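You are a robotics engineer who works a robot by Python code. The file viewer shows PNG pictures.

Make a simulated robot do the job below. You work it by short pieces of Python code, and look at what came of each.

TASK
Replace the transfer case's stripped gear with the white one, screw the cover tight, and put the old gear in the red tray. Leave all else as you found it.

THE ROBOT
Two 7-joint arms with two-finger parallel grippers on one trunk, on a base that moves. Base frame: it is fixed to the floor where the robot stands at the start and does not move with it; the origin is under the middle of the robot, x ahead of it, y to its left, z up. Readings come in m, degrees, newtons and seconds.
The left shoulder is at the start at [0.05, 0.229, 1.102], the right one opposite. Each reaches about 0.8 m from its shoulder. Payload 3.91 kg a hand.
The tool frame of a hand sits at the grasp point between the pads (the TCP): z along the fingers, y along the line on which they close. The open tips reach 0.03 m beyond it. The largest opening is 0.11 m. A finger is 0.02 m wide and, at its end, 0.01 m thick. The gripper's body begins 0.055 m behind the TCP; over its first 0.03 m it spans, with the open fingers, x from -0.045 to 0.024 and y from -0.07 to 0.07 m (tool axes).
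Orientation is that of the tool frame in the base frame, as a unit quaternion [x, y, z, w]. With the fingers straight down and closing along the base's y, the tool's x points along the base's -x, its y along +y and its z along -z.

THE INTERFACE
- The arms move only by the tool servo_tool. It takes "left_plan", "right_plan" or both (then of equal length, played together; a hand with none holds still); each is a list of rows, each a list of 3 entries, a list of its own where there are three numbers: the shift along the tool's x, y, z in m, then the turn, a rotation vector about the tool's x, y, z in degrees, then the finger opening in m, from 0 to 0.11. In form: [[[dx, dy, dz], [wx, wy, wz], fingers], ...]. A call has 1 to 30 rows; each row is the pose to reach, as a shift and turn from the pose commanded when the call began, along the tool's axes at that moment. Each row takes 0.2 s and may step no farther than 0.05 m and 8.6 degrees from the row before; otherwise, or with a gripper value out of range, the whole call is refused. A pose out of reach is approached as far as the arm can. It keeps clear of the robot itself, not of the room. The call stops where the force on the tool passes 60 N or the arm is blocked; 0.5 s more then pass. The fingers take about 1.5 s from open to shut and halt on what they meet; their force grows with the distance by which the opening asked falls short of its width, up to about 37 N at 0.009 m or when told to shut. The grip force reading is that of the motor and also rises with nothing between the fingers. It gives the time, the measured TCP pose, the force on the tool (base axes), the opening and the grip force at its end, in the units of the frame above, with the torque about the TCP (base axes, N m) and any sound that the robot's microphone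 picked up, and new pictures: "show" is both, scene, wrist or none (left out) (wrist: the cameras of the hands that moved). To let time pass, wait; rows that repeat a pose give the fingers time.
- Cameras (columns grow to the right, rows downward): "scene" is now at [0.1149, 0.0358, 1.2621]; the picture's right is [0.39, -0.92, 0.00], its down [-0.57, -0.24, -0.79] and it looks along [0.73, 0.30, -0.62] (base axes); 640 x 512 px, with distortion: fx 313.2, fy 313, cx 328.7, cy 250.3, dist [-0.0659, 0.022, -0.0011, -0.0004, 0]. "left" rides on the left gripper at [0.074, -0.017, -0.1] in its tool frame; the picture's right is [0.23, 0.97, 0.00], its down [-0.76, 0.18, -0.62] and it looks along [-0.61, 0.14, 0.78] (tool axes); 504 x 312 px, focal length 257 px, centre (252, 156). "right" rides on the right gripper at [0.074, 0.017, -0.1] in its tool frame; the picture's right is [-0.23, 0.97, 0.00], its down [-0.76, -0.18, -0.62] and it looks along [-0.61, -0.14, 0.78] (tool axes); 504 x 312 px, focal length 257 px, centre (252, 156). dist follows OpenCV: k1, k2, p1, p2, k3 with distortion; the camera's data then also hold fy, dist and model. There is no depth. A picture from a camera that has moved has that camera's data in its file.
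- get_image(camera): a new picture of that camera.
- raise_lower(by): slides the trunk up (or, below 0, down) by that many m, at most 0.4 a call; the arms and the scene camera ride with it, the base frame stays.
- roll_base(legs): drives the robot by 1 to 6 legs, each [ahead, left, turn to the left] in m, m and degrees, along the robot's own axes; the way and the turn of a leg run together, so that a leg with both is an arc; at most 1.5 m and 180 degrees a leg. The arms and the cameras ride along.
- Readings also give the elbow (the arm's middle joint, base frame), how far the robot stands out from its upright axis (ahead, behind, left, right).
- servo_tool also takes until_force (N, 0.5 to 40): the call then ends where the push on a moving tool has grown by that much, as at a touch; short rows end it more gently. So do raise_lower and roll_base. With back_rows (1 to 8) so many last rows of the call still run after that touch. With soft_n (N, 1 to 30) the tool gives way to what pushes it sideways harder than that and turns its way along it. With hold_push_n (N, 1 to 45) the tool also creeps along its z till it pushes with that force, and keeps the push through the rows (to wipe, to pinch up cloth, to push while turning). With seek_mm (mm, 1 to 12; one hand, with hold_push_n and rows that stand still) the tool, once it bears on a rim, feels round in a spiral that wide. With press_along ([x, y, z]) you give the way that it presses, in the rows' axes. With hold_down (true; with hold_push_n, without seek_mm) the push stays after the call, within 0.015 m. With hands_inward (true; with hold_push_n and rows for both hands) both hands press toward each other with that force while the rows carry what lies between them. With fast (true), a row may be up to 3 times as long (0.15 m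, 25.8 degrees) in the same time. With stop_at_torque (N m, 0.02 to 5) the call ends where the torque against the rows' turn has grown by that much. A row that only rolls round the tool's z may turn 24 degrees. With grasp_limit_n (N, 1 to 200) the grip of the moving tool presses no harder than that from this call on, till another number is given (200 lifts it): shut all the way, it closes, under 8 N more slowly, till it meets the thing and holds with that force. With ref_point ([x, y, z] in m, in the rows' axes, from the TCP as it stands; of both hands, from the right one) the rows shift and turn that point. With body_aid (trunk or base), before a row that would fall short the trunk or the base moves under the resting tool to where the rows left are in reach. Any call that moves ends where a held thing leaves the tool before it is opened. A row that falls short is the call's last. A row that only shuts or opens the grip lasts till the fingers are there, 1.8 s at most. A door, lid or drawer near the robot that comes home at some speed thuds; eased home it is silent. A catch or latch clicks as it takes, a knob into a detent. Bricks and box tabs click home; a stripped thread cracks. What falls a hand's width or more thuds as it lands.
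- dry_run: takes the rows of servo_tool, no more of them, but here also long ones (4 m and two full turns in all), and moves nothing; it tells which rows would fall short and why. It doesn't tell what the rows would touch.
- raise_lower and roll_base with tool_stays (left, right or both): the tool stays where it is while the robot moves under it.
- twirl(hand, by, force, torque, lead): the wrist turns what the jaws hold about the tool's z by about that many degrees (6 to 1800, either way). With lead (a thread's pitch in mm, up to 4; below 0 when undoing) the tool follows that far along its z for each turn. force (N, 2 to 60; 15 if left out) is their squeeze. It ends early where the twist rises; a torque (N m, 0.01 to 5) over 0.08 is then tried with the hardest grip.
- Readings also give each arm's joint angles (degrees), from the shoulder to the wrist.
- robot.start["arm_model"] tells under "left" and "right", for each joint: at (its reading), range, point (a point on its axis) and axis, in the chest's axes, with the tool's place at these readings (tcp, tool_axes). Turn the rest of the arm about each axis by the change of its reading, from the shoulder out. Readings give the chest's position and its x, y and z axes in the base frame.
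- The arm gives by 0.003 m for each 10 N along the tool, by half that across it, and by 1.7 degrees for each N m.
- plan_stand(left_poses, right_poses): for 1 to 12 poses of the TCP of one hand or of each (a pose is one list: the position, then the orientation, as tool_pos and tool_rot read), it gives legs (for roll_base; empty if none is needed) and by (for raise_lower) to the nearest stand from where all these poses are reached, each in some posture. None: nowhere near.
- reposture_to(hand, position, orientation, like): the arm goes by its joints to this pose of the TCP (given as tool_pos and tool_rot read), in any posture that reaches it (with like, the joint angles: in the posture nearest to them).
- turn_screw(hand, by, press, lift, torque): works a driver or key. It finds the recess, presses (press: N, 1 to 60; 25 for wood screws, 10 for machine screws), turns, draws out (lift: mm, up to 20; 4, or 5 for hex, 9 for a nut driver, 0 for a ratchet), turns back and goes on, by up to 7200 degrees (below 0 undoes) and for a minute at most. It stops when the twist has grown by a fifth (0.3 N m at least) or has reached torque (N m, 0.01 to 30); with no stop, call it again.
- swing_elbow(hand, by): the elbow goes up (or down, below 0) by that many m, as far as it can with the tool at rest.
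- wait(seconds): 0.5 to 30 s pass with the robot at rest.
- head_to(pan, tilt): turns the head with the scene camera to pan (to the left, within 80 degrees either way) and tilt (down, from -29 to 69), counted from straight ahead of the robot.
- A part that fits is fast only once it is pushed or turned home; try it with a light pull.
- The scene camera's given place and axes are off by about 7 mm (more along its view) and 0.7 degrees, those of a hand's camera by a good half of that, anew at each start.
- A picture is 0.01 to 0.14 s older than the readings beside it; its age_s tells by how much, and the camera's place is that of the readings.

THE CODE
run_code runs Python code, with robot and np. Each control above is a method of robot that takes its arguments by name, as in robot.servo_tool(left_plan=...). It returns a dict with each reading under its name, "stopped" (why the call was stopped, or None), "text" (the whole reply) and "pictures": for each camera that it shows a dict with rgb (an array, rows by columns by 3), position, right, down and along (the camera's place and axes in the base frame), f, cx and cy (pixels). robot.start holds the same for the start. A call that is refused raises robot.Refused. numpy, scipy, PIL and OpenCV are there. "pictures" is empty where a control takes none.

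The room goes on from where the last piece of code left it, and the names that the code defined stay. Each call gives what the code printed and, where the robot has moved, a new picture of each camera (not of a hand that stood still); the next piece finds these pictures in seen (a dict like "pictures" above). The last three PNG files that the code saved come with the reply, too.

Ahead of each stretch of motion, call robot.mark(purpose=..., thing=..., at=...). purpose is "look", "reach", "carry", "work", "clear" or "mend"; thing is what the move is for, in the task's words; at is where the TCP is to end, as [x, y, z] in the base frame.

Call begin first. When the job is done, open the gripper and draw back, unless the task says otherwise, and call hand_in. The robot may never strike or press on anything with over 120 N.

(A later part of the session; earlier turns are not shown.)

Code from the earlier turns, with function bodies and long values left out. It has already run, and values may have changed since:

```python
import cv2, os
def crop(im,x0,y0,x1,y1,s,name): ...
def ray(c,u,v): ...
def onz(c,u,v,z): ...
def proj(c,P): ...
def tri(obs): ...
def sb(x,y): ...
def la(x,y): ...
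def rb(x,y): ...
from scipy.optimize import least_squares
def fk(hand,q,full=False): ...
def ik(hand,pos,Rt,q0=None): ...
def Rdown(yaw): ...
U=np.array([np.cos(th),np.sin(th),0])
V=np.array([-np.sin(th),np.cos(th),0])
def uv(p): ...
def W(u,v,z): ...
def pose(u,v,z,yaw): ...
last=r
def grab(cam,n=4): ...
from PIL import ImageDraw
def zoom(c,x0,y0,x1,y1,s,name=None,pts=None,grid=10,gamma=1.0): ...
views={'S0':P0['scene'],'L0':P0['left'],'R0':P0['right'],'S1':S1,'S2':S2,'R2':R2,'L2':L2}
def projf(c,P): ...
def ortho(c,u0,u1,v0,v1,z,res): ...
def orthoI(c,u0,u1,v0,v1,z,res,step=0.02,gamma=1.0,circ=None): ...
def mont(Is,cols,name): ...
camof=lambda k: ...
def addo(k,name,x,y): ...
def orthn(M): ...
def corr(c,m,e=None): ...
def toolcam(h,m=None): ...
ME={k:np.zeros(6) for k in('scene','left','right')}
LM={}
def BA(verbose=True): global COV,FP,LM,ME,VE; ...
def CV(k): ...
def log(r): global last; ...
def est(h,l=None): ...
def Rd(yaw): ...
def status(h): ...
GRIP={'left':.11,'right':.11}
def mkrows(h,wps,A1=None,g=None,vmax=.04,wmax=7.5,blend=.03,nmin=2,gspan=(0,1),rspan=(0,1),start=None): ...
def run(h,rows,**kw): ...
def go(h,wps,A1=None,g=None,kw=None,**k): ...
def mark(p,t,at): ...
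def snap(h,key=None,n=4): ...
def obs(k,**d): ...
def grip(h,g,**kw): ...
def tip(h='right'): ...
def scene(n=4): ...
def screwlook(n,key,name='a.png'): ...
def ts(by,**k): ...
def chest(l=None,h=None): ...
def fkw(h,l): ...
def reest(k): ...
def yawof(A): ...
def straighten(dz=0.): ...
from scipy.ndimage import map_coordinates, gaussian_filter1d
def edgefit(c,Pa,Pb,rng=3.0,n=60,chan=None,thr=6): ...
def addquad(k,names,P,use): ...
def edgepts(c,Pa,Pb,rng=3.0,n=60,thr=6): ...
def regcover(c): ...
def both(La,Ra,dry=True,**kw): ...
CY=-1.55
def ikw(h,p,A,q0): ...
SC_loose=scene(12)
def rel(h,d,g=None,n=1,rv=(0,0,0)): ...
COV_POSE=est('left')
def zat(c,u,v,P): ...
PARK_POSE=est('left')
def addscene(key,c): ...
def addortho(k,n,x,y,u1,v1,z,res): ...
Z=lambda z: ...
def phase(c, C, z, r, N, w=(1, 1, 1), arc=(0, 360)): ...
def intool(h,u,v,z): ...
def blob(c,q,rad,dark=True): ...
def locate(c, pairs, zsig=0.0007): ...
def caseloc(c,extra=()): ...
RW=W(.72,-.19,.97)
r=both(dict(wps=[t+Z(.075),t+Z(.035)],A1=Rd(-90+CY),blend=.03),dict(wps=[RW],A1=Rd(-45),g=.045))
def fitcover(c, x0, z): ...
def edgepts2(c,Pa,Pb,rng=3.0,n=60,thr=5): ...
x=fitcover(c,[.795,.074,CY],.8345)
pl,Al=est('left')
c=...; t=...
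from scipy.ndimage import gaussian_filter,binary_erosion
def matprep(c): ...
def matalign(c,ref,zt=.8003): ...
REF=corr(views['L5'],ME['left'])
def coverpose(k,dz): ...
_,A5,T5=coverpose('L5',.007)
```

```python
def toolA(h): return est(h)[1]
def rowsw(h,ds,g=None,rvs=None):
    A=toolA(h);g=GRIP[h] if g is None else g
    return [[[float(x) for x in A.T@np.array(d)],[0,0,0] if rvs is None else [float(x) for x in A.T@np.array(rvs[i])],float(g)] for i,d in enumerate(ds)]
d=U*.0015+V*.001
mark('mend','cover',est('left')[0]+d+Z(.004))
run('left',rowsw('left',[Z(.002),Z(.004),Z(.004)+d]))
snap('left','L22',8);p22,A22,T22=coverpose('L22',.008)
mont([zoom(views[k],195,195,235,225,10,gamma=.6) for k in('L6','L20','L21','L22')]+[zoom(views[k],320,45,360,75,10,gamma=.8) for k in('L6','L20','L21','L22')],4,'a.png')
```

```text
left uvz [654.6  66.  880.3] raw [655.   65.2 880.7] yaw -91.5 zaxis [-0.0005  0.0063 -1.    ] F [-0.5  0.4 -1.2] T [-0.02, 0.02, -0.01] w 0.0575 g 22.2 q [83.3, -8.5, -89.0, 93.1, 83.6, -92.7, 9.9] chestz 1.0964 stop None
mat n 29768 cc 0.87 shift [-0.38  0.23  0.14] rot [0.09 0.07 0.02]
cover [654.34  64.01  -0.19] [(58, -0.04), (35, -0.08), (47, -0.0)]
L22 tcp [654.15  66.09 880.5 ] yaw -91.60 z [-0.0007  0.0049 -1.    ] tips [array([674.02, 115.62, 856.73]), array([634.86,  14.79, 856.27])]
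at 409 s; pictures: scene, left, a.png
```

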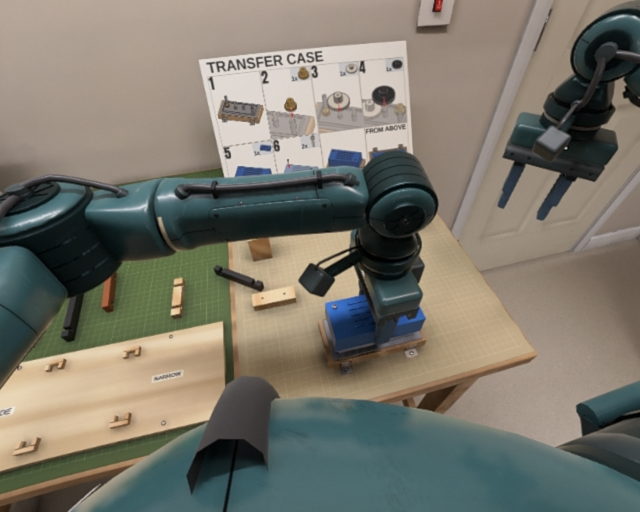

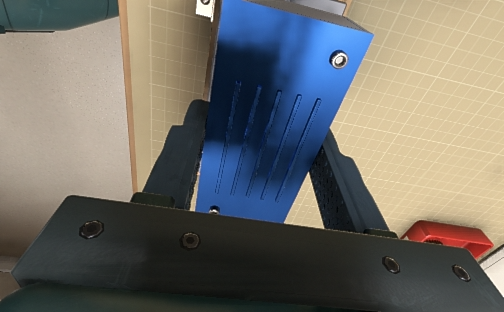

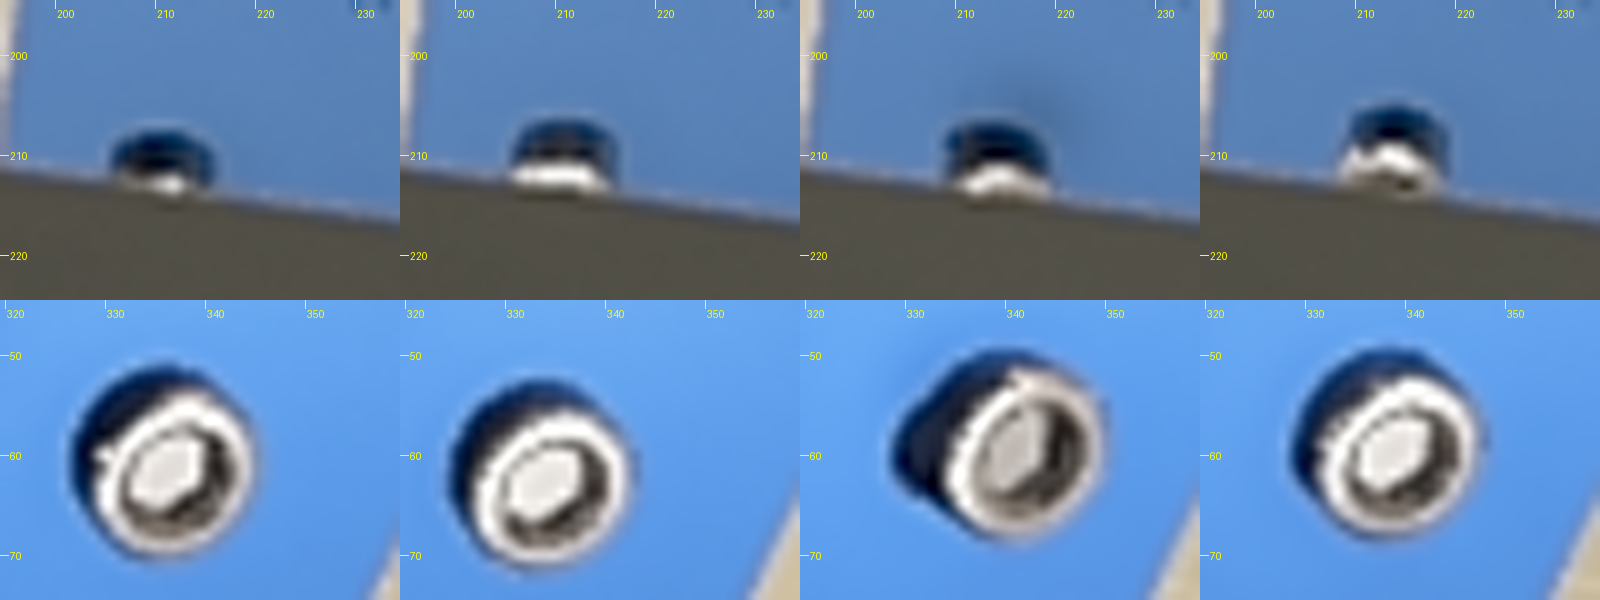

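```python
def shiftof(k,ref,q,sz):
    g=lambda k:cv2.getRectSubPix(views[k]['rgb'][...,0].astype(np.float32)-.5*views[k]['rgb'][...,2].astype(np.float32),sz,tuple(map(float,q)))
    M=np.eye(2,3,dtype=np.float32);cc,M=cv2.findTransformECC(g(ref),g(k),M,cv2.MOTION_TRANSLATION,(3,100,1e-5),None,5);return M[:,2],cc
def tipsof(k,dz,q2,pA=None):
    p,A=(pA or coverpose(k,dz))[:2];s,cc=shiftof(k,'L6',(337,61),(33,33));q1=np.array([336.9,61.8])+s
    a=intool('left',*q1,dz-.004);b=intool('left',*q2,dz);o=toolcam('left')['position'];dd=(b-o)*[1,1,0];b=b+dd/np.linalg.norm(dd)*.0035
    a[2]=b[2]=dz+.016;t=[p+A@a,p+A@b];print(k,q1,round(cc,2),'screw tips',[np.round(uv(x)*1000,2) for x in t]);return t
t6=tipsof('L6',.007,(210.6,207.6));t20=tipsof('L20',.008,(210.9,206.4));t22=tipsof('L22',.008,(214.0,204.9),(p22,A22))
print('posts',uv(LM['po1'])*1000,uv(LM['po2'])*1000)
# post 1 as the left camera saw it, in the same mat frame
for k in('L13','L15'):
    c=corr(views[k],ME['left']);c=corr(c,np.zeros(6),matalign(c,REF));print(uv(onz(c,*blob(c,projf(c,LM['po1']),5.5),.855))*1000)
```

```text
mat n 29853 cc 0.89 shift [-0.21 -0.04 -0.27] rot [ 0.04  0.06 -0.05]
cover [654.67  64.96  -0.25] [(58, -0.03), (33, -0.09), (44, -0.0)]
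L6 tcp [654.44  65.74 876.48] yaw -91.63 z [ 0.0005  0.0003 -1.    ] tips [array([674.77, 116.07, 853.51]), array([635.45,  15.3 , 853.46])]
L6 [336.9  61.8] 1.0 screw tips [array([674.09, 115.61, 853.51]), array([634.23,  13.52, 853.46])]
mat n 26805 cc 0.84 shift [ 0.04 -0.1  -0.46] rot [-0.02  0.04 -0.03]
cover [654.37  63.99  -0.19] [(58, -0.04), (35, -0.28), (48, -0.0)]
L20 tcp [653.87  64.96 901.55] yaw -91.53 z [-0.0043 -0.0033 -1.    ] tips [array([673.63, 114.29, 877.3 ]), array([634.59,  13.42, 877.8 ])]
L20 [334.4329  63.212 ] 0.99 screw tips [array([672.98, 113.82, 877.31]), array([633.72,  12.57, 877.81])]
L22 [339.2476  59.9952] 1.0 screw tips [array([674.76, 116.65, 856.73]), array([635.79,  15.64, 856.27])]
posts [673.8303 115.6783 855.0568] [635.0183  14.8343 854.6515]
mat n 19061 cc 0.61 shift [-0.66 -0.11  0.42] rot [-0.04 -0.15 -0.05]
[673.6854 115.634  855.    ]
mat n 19272 cc 0.56 shift [-1.38 -0.31  0.3 ] rot [-0.03 -0.29  0.05]
[673.6411 115.5046 855.    ]
at 409 s; pictures: none, as the robot has not moved
```

```python
d=-U*.0010-V*.0012+Z(-.0005)
run('left',rowsw('left',[d]))
snap('left','L23',8);p23=coverpose('L23',.008);t23=tipsof('L23',.008,(214.0,204.9),p23)
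HO=[W(.6739,.1156,.855),W(.6349,.0147,.855)]
print([np.round(uv(a-b)*1000,2) for a,b in zip(t23,HO)])
mont([zoom(views[k],195,195,235,225,10,gamma=.6) for k in('L22','L23')]+[zoom(views[k],320,45,360,75,10,gamma=.8) for k in('L22','L23')],2,'a.png')
```

```text
left uvz [654.7  65.  880.3] raw [654.8  65.6 880.6] yaw -91.6 zaxis [ 0.001   0.0058 -1.    ] F [-0.  -0.1 -1.8] T [0.0, 0.02, 0.01] w 0.0575 g 22.2 q [83.3, -8.7, -89.0, 92.9, 83.5, -92.7, 9.8] chestz 1.0964 stop None
mat n 29799 cc 0.88 shift [-0.37  0.08  0.08] rot [0.   0.03 0.04]
cover [654.34  64.01  -0.18] [(58, -0.03), (35, -0.15), (47, -0.0)]
L23 tcp [654.23  65.13 880.32] yaw -91.58 z [-0.0008  0.0066 -1.    ] tips [array([674.08, 114.71, 856.63]), array([634.96,  13.86, 855.99])]
L23 [339.2745  60.0173] 1.0 screw tips [array([674.84, 115.72, 856.63]), array([635.87,  14.72, 856.  ])]
[array([0.94, 0.12, 1.63]), array([0.97, 0.02, 1.  ])]
at 409 s; pictures: scene, a.png
```

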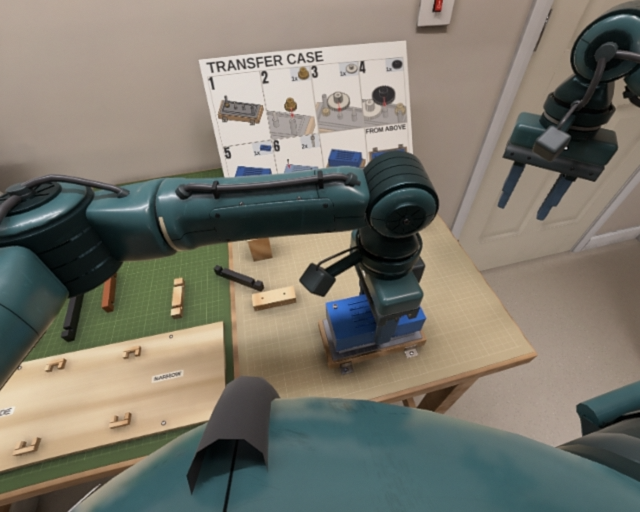

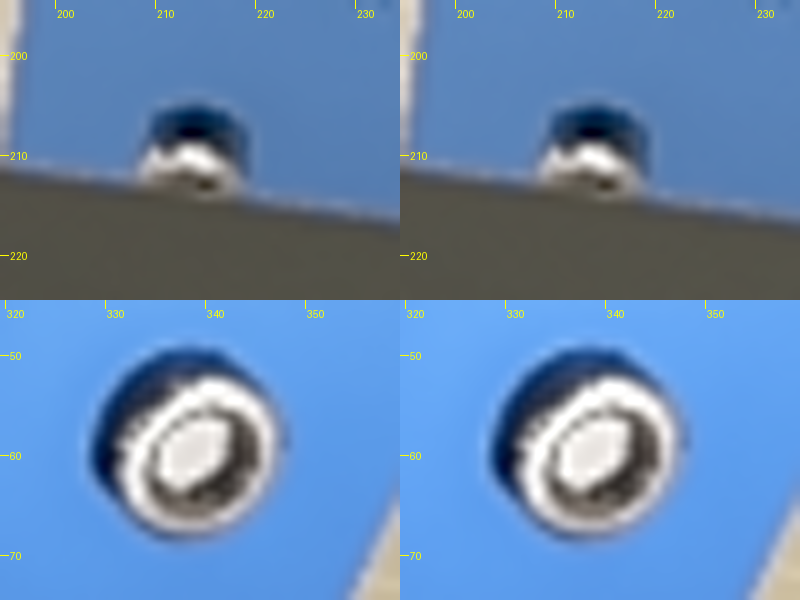

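```python
d=-U*.0008+Z(-.0004)
run('left',rowsw('left',[d]))
snap('left','L24',8);p24=coverpose('L24',.008);t24=tipsof('L24',.008,(214.0,204.9),p24)
e=np.mean([a-b for a,b in zip(t24,HO)],0);print([np.round(uv(a-b)*1000,2) for a,b in zip(t24,HO)]);ks=['L23','L24']
if np.hypot(*e[:2])<.0005:
    mark('carry','cover',COV_POSE[0])
    run('left',rowsw('left',[Z(-.001*k) for k in range(1,5)]),until_force=3)
    snap('left','L25',8);p25=coverpose('L25',.008);t25=tipsof('L25',.008,(214.0,204.9),p25);ks.append('L25');print([np.round(uv(a-b)*1000,2) for a,b in zip(t25,HO)])
mont([zoom(views[k],195,195,235,225,10,gamma=.6) for k in ks]+[zoom(views[k],320,45,360,75,10,gamma=.8) for k in ks],len(ks),'a.png')
```

```text
left uvz [653.3  65.3 879.5] raw [653.8  65.1 881. ] yaw -91.6 zaxis [-0.0004  0.0069 -1.    ] F [ 0.6  0.8 -1.3] T [0.01, -0.02, 0.0] w 0.0575 g 21.4 q [83.2, -8.7, -89.1, 93.1, 83.5, -92.7, 10.0] chestz 1.0964 stop None
mat n 30073 cc 0.89 shift [0.11 0.13 0.11] rot [0.03 0.03 0.03]
cover [654.34  64.01  -0.22] [(58, -0.05), (35, -0.15), (47, 0.0)]
L24 tcp [653.43  65.28 879.75] yaw -91.58 z [-0.0015  0.0052 -1.    ] tips [array([673.3 , 114.82, 855.98]), array([634.12,  14.  , 855.51])]
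L24 [339.2717  59.9966] 1.0 screw tips [array([674.01, 115.86, 855.99]), array([635.07,  14.84, 855.51])]
[array([0.11, 0.26, 0.99]), array([0.17, 0.14, 0.51])]
left uvz [653.   65.5 876. ] raw [652.8  65.4 875.6] yaw -91.6 zaxis [-0.0008  0.0055 -1.    ] F [ 0.5  0.6 -0.7] T [-0.03, 0.04, -0.02] w 0.0575 g 22.1 q [82.8, -8.6, -89.4, 93.2, 83.1, -92.4, 10.1] chestz 1.0964 stop None
mat n 30972 cc 0.83 shift [-0.13 -0.12  0.06] rot [-0.08  0.11  0.02]
cover [654.35  64.01  -0.24] [(58, -0.07), (35, -0.26), (47, -0.03)]
L25 tcp [652.86  65.44 876.07] yaw -91.46 z [-0.002   0.0052 -1.    ] tips [array([672.64, 115.01, 852.29]), array([633.64,  14.12, 851.84])]
L25 [339.2773  60.0088] 1.0 screw tips [array([673.33, 116.05, 852.29]), array([634.59,  14.95, 851.84])]
[array([-0.57,  0.45, -2.71]), array([-0.31,  0.25, -3.16])]
at 411 s; pictures: scene, left, a.png
```

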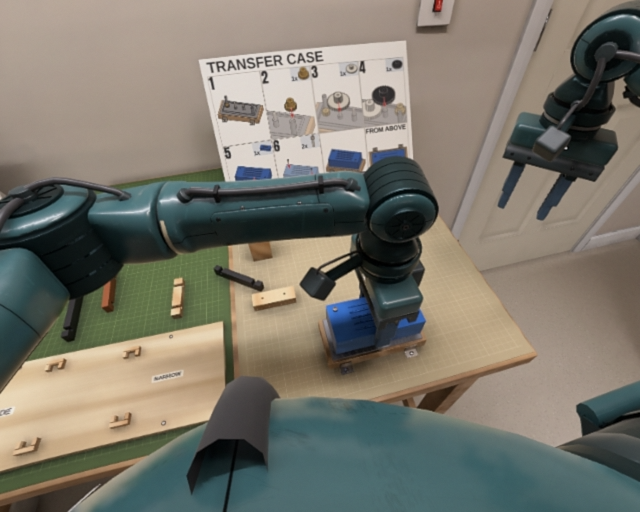

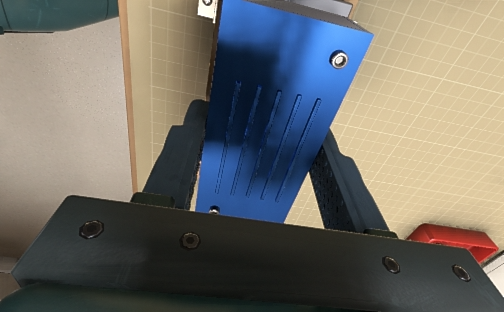

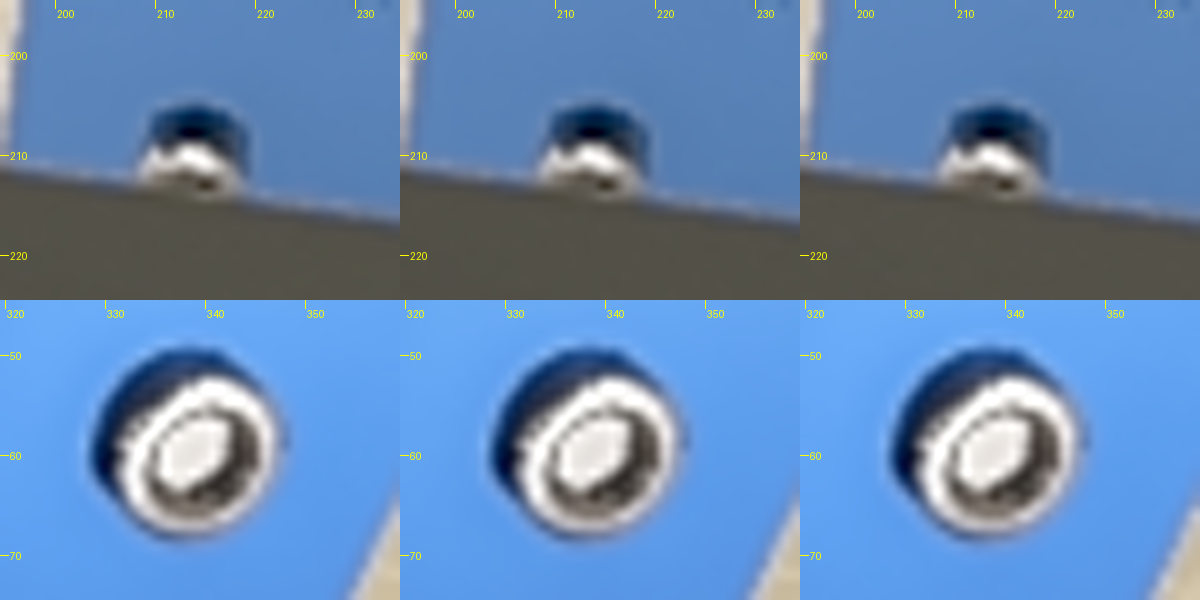

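```python
d=U*.0016+V*.0008
run('left',rowsw('left',[d*min(1,k/3)+Z(-.001*k) for k in range(1,5)],rvs=[(-.35*U+Z(-.1))*k/4 for k in range(1,5)]),until_force=3)
snap('left','L26',8);p26=coverpose('L26',.008)
e=np.mean([b-a for a,b in zip(p26[2],T5)],0);print('to go',uv(e)*1000);e[2]=0;ks=['L5','L25','L26']
if last['stopped'] is None and np.linalg.norm(e)<.0012:
    r=run('left',rowsw('left',[e+Z(-.0008*k) for k in range(1,12)]),until_force=4)
    snap('left','L27',8);p27=coverpose('L27',.008);ks.append('L27');print([np.round(uv(a-b)*1000,2) for a,b in zip(p27[2],T5)])
mont([zoom(views[k],195,195,235,225,10,gamma=.6) for k in ks]+[zoom(views[k],320,45,360,75,10,gamma=.8) for k in ks],len(ks),'a.png')
mont([zoom(views[k],170,0,400,75,6,gamma=.8) for k in('L5',ks[-1])],1,'b.png')
```

```text
left uvz [654.7  66.4 871.2] raw [654.6  66.1 871.1] yaw -92.1 zaxis [-0.0027 -0.002  -1.    ] F [-0.4 -0.6 -1.2] T [0.0, -0.01, 0.02] w 0.0575 g 21.5 q [82.3, -8.1, -89.8, 93.3, 82.6, -91.6, 9.2] chestz 1.0964 stop None
mat n 31208 cc 0.91 shift [-0.32 -0.06 -0.07] rot [-0.01  0.06  0.15]
cover [654.36  64.    -0.22] [(58, -0.05), (35, -0.29), (47, -0.01)]
L26 tcp [654.32  66.37 871.1 ] yaw -92.01 z [-0.0041 -0.0023 -1.    ] tips [array([674.51, 115.56, 846.9 ]), array([634.58,  15.04, 847.3 ])]
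to go [-0.1272 -0.064  -5.2898]
left uvz [654.3  65.9 866.2] raw [654.3  64.7 865.8] yaw -91.8 zaxis [ 0.0019 -0.0049 -1.    ] F [-0.3  0.2  1.1] T [-0.03, 0.06, 0.02] w 0.0575 g 22.3 q [81.8, -8.1, -90.3, 93.4, 81.8, -91.1, 9.6] chestz 1.0964 stop stopped in row 11 (left hand): the force on the tool changed by as much as was asked; the commanded pose now lies on the row's line, as far along as the tool got
mat n 31796 cc 0.95 shift [-0.47 -0.04  0.24] rot [0.03 0.05 0.07]
cover [654.33  63.96  -0.29] [(58, -0.05), (35, -0.29), (48, -0.01)]
L27 tcp [653.74  65.89 866.34] yaw -91.84 z [ 0.0011 -0.0042 -1.    ] tips [array([673.96, 115.03, 842.16]), array([634.18,  14.45, 842.54])]
[array([-0.11, -0.59,  0.32]), array([-0.58, -0.4 ,  0.76])]
at 415 s; pictures: scene, left, a.png, b.png
```

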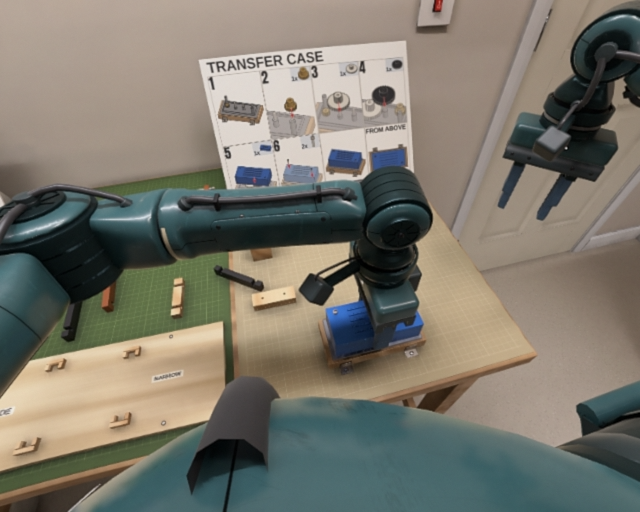

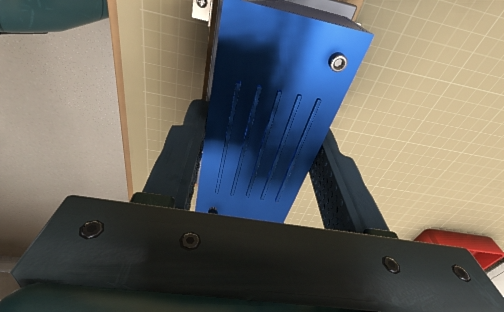

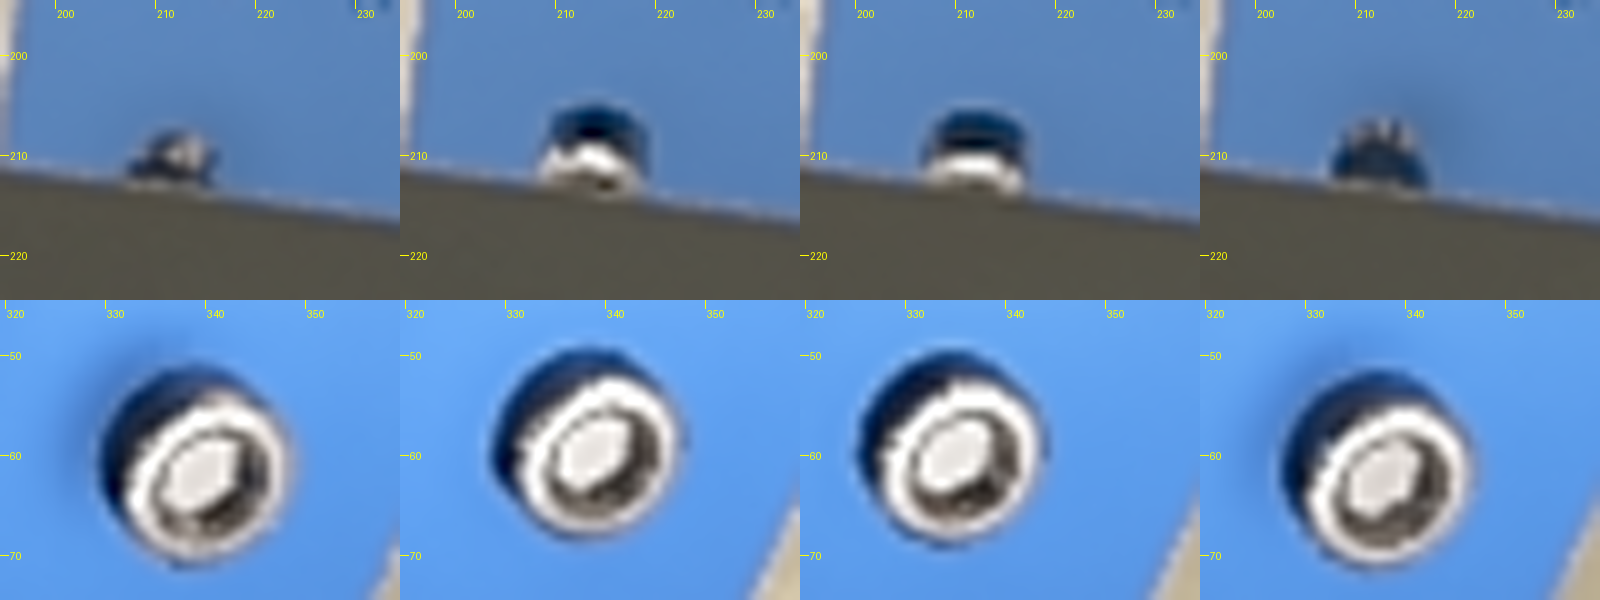

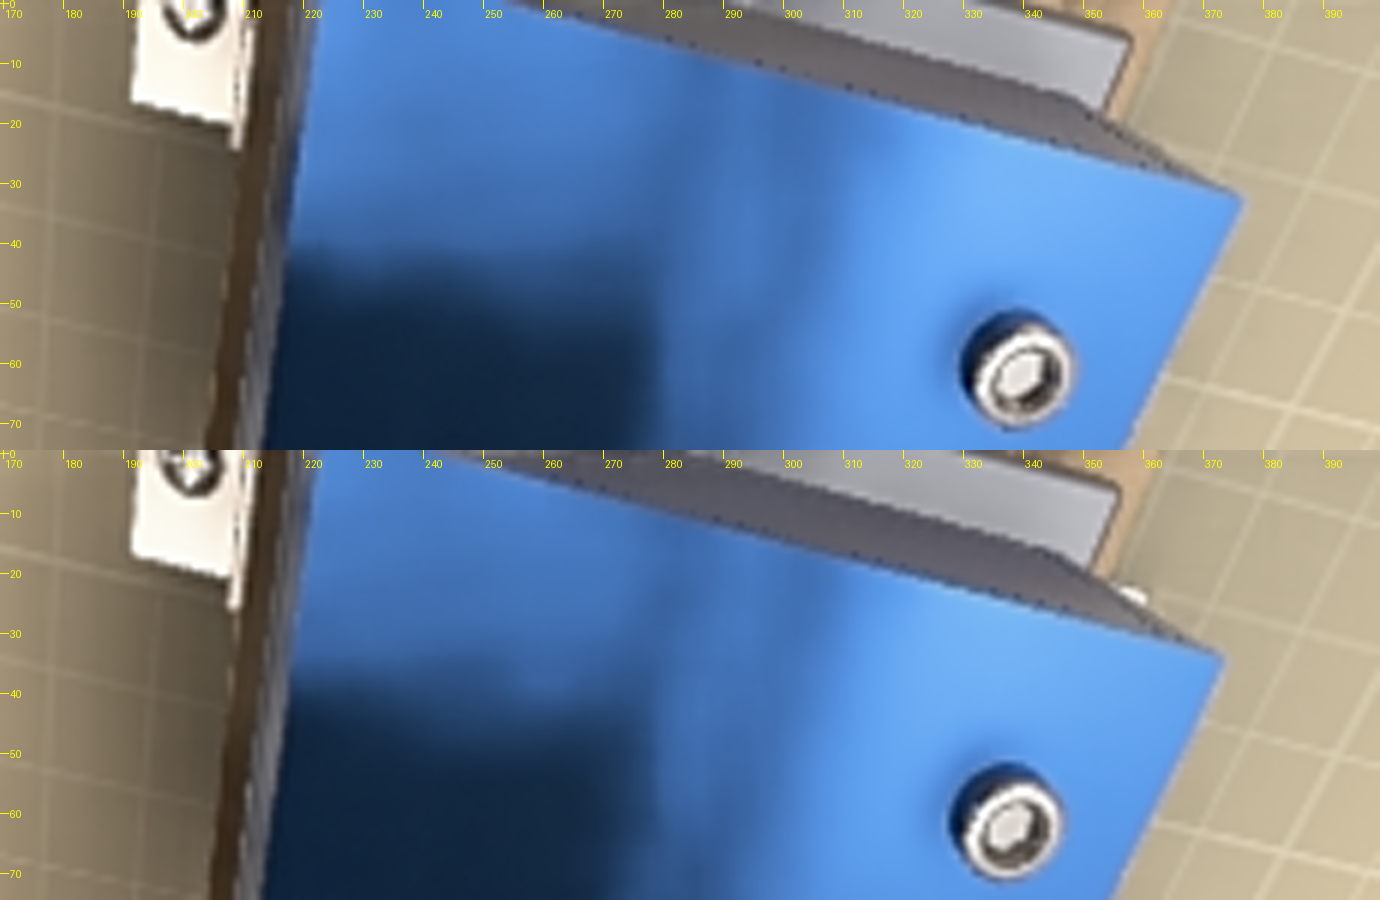

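```python
LREST=W(.72,.52,.98)
mark('clear','cover',LREST)
grip('left',.08)
snap('left','L28',6);coverpose('L28',.0084)
pl=est('left')[0];t=W(.8742,.2038,.975)
mark('reach','screwdriver',W(.8742,.2038,.899))
r=both(dict(wps=[pl+Z(.075),LREST],A1=Rd(-60),blend=.035,rspan=(.25,1),vmax=.045),dict(wps=[t],A1=Rd(-24.5),g=.045))
c=snap('right','R34',6);SC_closed=scene(12)
q=projf(c,LM['cap'])
zoom(c,int(q[0])-50,int(q[1])-85,int(q[0])+50,int(q[1])+25,8,'a.png',pts=[projf(c,LM[n]) for n in('cap','kTL','kTR','kFL','kFR')],gamma=.8)
mont([orthoI(s,.595,.695,-.02,.15,.8578,.00014,.005) for s in(SC_loose,SC_closed)],1,'b.png')
fitcover(SC_loose,[.654,.0655,CY],.8578);fitcover(SC_closed,[.654,.0655,CY],.8578)
```

```text
left uvz [655.4  65.8 866.2] raw [656.5  64.8 866.7] yaw -91.9 zaxis [ 0.002  -0.0042 -1.    ] F [-0.5 -0.2  0.7] T [0.02, 0.02, -0.01] w 0.0797 g 0.1 q [81.8, -8.1, -90.3, 93.2, 81.8, -91.1, 9.4] chestz 1.0964 stop None
mat n 28586 cc 0.71 shift [-0.21 -0.37 -0.19] rot [-0.05  0.18  0.07]
cover [653.43  64.21  -0.19] [(59, -0.01), (37, -0.36), (45, 0.0)]
L28 tcp [655.2   65.35 865.99] yaw -91.73 z [ 0.0005 -0.005  -1.    ] tips [array([674.31, 114.83, 841.35]), array([634.92,  14.09, 841.84])]
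19 every row is in reach
left uvz [719.3 519.5 980.5] raw [718.6 519.4 980.8] yaw -59.9 zaxis [-0.0001 -0.002  -1.    ] F [0.2 0.3 0.7] T [-0.03, 0.01, 0.04] w 0.0797 g 0.1 q [88.6, 72.4, -73.4, 118.2, 97.0, -103.6, -13.3] chestz 1.0963 stop None
right uvz [874.4 203.6 973.1] raw [874.  204.2 972.4] yaw -24.5 zaxis [ 0.0034 -0.0011 -1.    ] F [-0.  -0.4 -0.3] T [0.0, -0.01, -0.04] w 0.045 g 0.0 q [92.6, 5.1, -80.5, 63.6, -92.2, 99.9, -97.0] chestz 1.0963 stop None
cover [654.35  65.29  -1.64] [(60, -0.18), (60, -0.0), (60, -0.14), (60, 0.14)]
cover [654.07  65.55  -1.68] [(60, -0.33), (60, -0.04), (60, -0.26), (60, -0.11)]
at 420 s; pictures: scene, right, left, a.png, b.png
```

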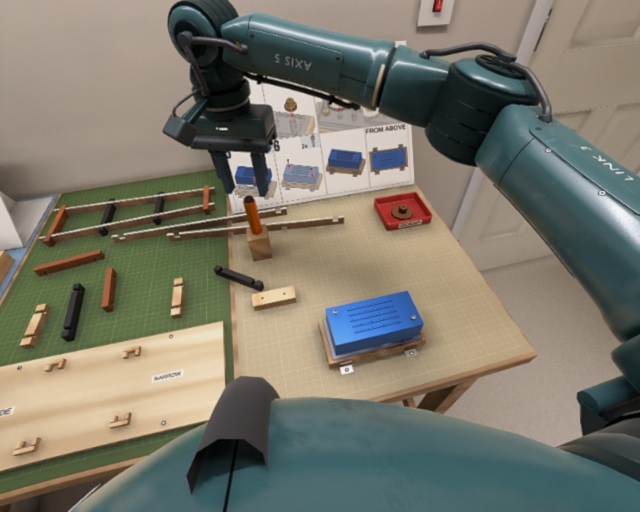

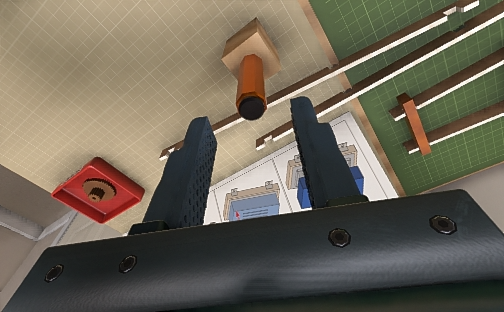

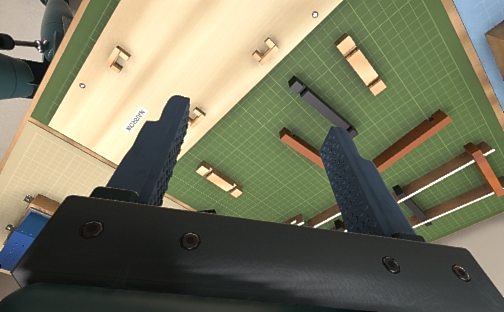

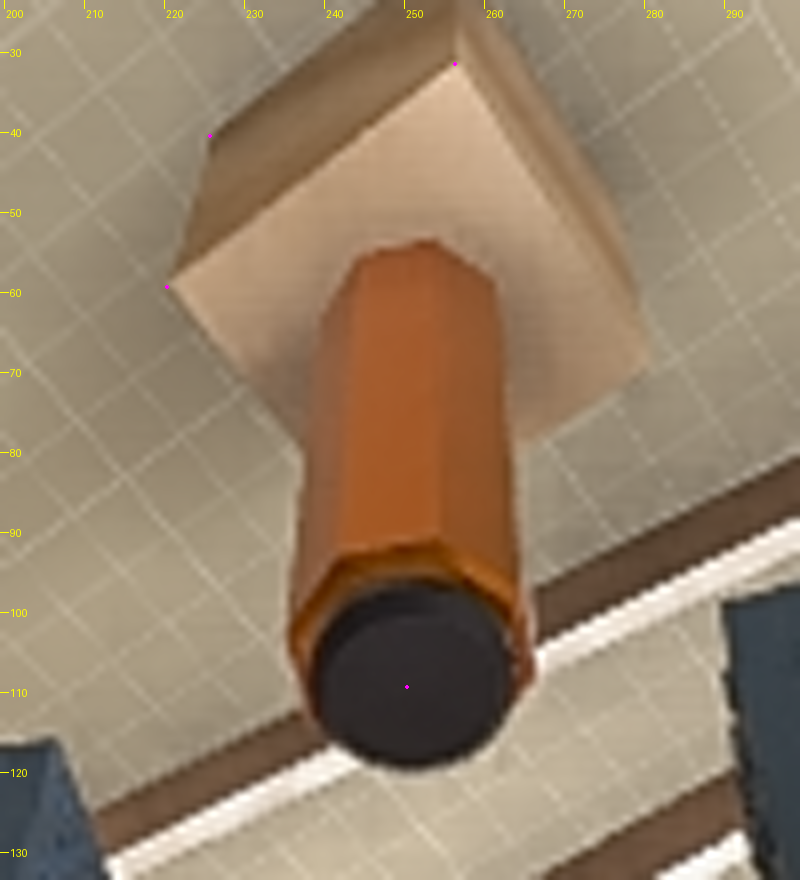

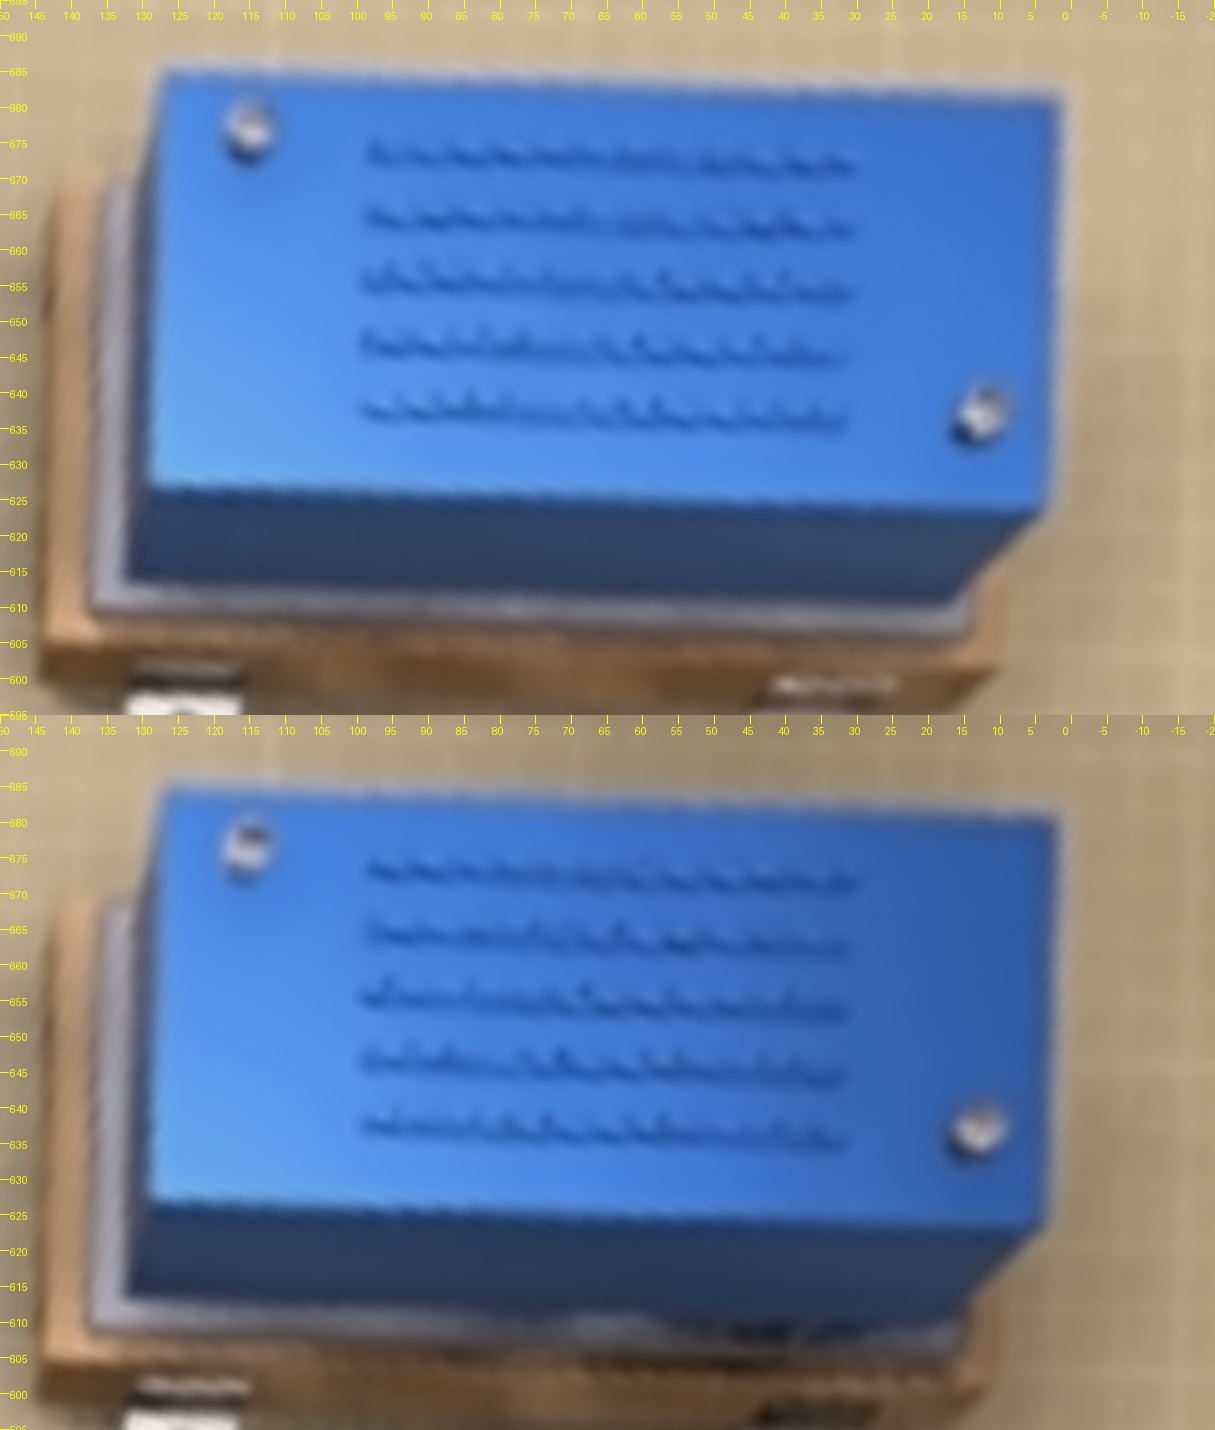

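```python
c=corr(views['R34'],ME['right'])
for a,b,z in [((242.2,92.6),(254.5,90.9),.921),((244.4,55.3),(253.6,53.0),.854)]:
    d=uv(onz(c,*b,z)-onz(c,*a,z));print(np.degrees(np.arctan2(d[1],d[0]))-90)
cap=onz(c,251.2,109.6,.9302);print(uv(cap))
t=cap.copy();t[2]=.899
go('right',[t],Rd(-26),.032,vmax=.025,gspan=(.3,1))
c=snap('right','R35');I0=zoom(c,210,60,295,225,5,pts=[projf(toolcam('right'),np.array([0,0,z])) for z in(-.031,.045)],gamma=.7)
grip('right',0.,grasp_limit_n=200)
DRV3=est('right')
if .016<last['right_width']<.0186:
    TIP=np.array([0,0,.099-(.9007-DRV3[0][2])]);A=Rd(-90);t=LM['po1'].copy();t[2]=.8635+.008;t=t-A@TIP
    mark('carry','screwdriver',t)
    rows=mkrows('right',[DRV3[0]+Z(.09),t+Z(.018),t],A,rspan=(.25,.95),blend=.022);print(robot.dry_run(right_plan=rows)['text'])
    run('right',rows)
    screwlook('sc1','R36')
    mont([I0]+[zoom(views[k],210,60,295,225,5,pts=[projf(toolcam('right'),np.array([0,0,z])) for z in(-.029,.047,.099)],gamma=.7) for k in('R36','R6')],3,'b.png')
```

```text
-28.81642668199762
-23.5668695377947
[0.8746 0.2039 0.9302]
right uvz [874.1 204.4 899.7] raw [874.1 204.  900.1] yaw -26.0 zaxis [-0.0034  0.0016 -1.    ] F [-0.7 -0.1  0.3] T [0.04, 0.03, 0.01] w 0.0313 g 0.1 q [85.9, 5.8, -84.1, 64.9, -95.8, 93.3, -95.3] chestz 1.0963 stop None
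right uvz [874.1 204.4 899.7] raw [874.1 204.  899.8] yaw -26.0 zaxis [-0.0035  0.0014 -1.    ] F [-0.   0.2  0.9] T [0.03, -0.03, -0.03] w 0.0178 g 36.9 q [85.9, 5.8, -84.1, 64.9, -95.8, 93.3, -95.3] chestz 1.0963 stop None
every row is in reach
right uvz [674.2 115.1 969.4] raw [673.7 115.  969.1] yaw -90.0 zaxis [ 0.0025  0.0031 -1.    ] F [-1.  -0.2 -0.6] T [0.01, 0.0, -0.03] w 0.0178 g 36.9 q [94.4, 33.2, -81.2, 123.9, -80.8, 97.0, 1.5] chestz 1.096 stop None
tip-screw [ 0.9 -0.3 10.2]
at 426 s; pictures: scene, right, a.png, b.png
```

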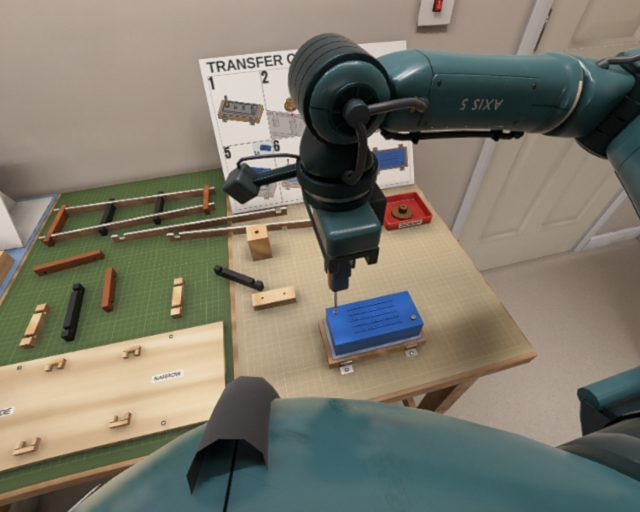

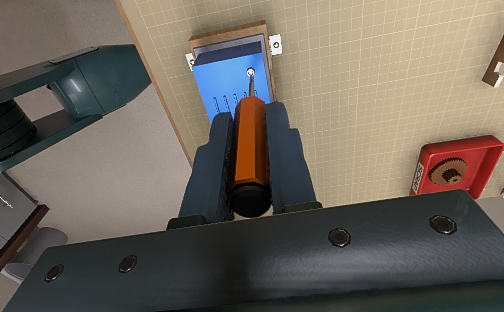

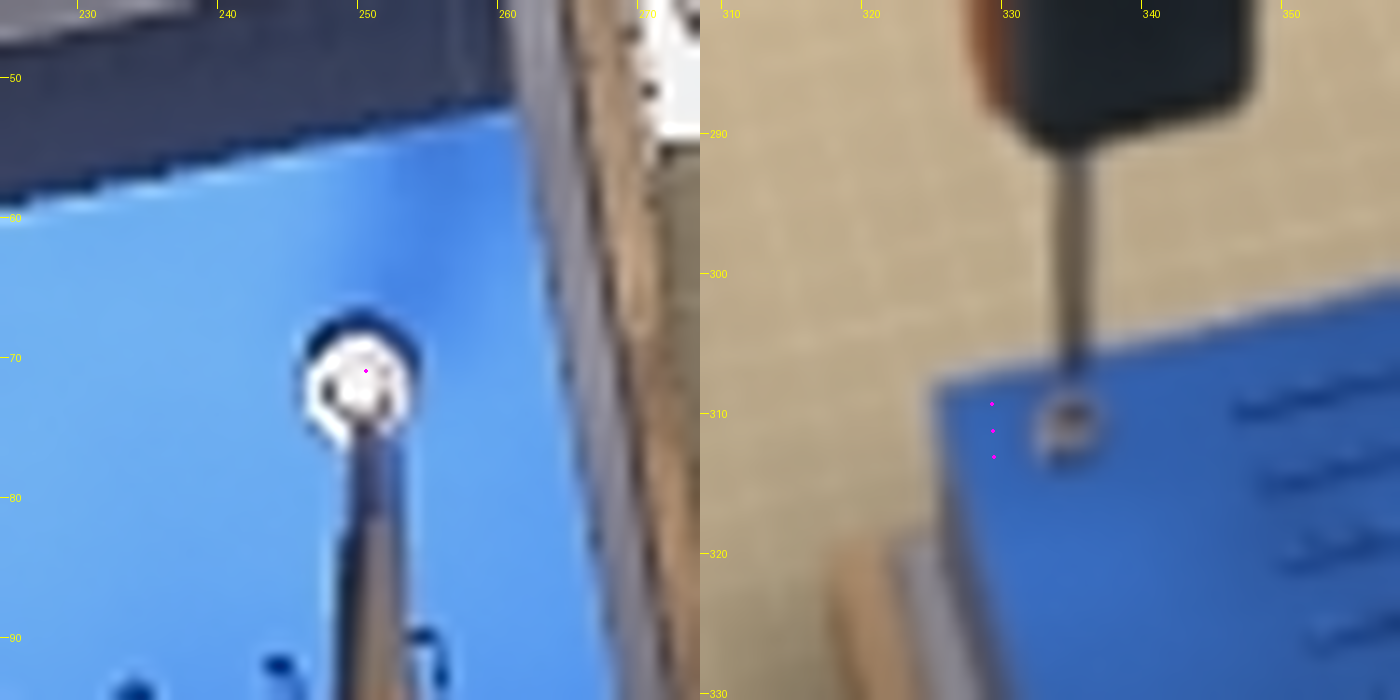

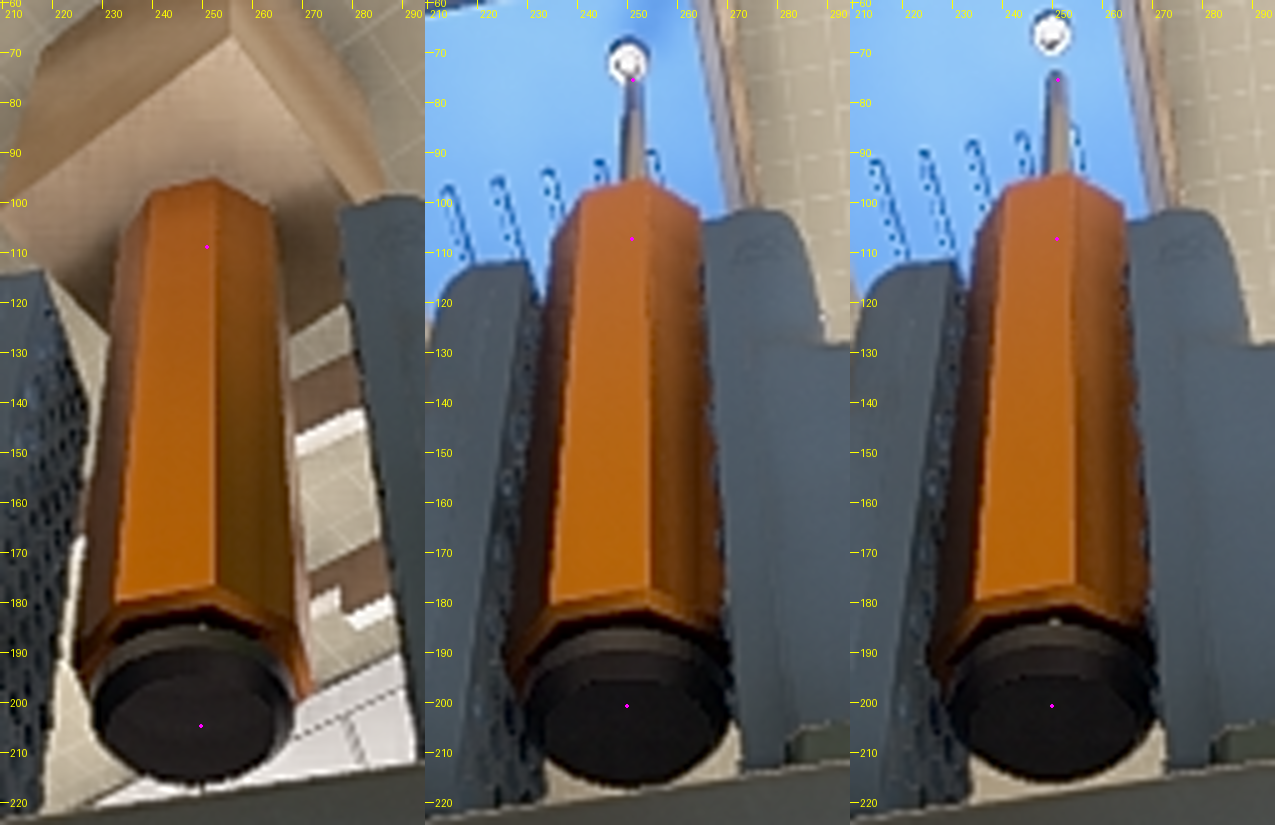

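```python
def headview(n,ks,name):
    Is=[]
    for k in ks:
        c,s=regcover(corr(views[k],ME['right']));P=LM[n].copy();P[2]=.8578;q=projf(c,P+[0,0,.004]);x0,y0=int(q[0])-10,int(q[1])-10
        I=zoom(c,x0,y0,x0+21,y0+21,16,grid=0);d=ImageDraw.Draw(I);d.text((2,2),n+' '+k,fill='yellow')
        for hz,col in((.004,'lime'),(.007,'red')):
            ring=projf(c,P+np.array([[.0035*np.cos(a),.0035*np.sin(a),hz] for a in np.linspace(0,2*np.pi,40)]))
            d.line([tuple((p-[x0,y0]+.5)*16) for p in ring],fill=col)
        Is.append(I)
    mont(Is,4,name)
mark('work','cover screw',est('right')[0]+Z(-.01))
r=ts(1440,press=10,lift=5);tot=r['turned']
screwlook('sc1','R37');headview('sc1',['R7','R36','R37'],'b.png')
```

```text
485.9 : [-15.0, 48.1]
turned: 846.0 None
right uvz [672.8 115.7 963.3] raw [673.6 116.1 963.6] yaw 142.5 zaxis [-0.0001  0.0074 -1.    ] F [-0.3  0.2 -0.2] T [-0.05, 0.04, 0.05] w 0.0178 g 37.6 q [94.1, 33.4, -81.9, 124.4, -81.3, 96.1, 129.2] chestz 1.0945 stop None
tip-screw [-0.8  0.7  4.1]
at 486 s; pictures: scene, right, a.png, b.png
```

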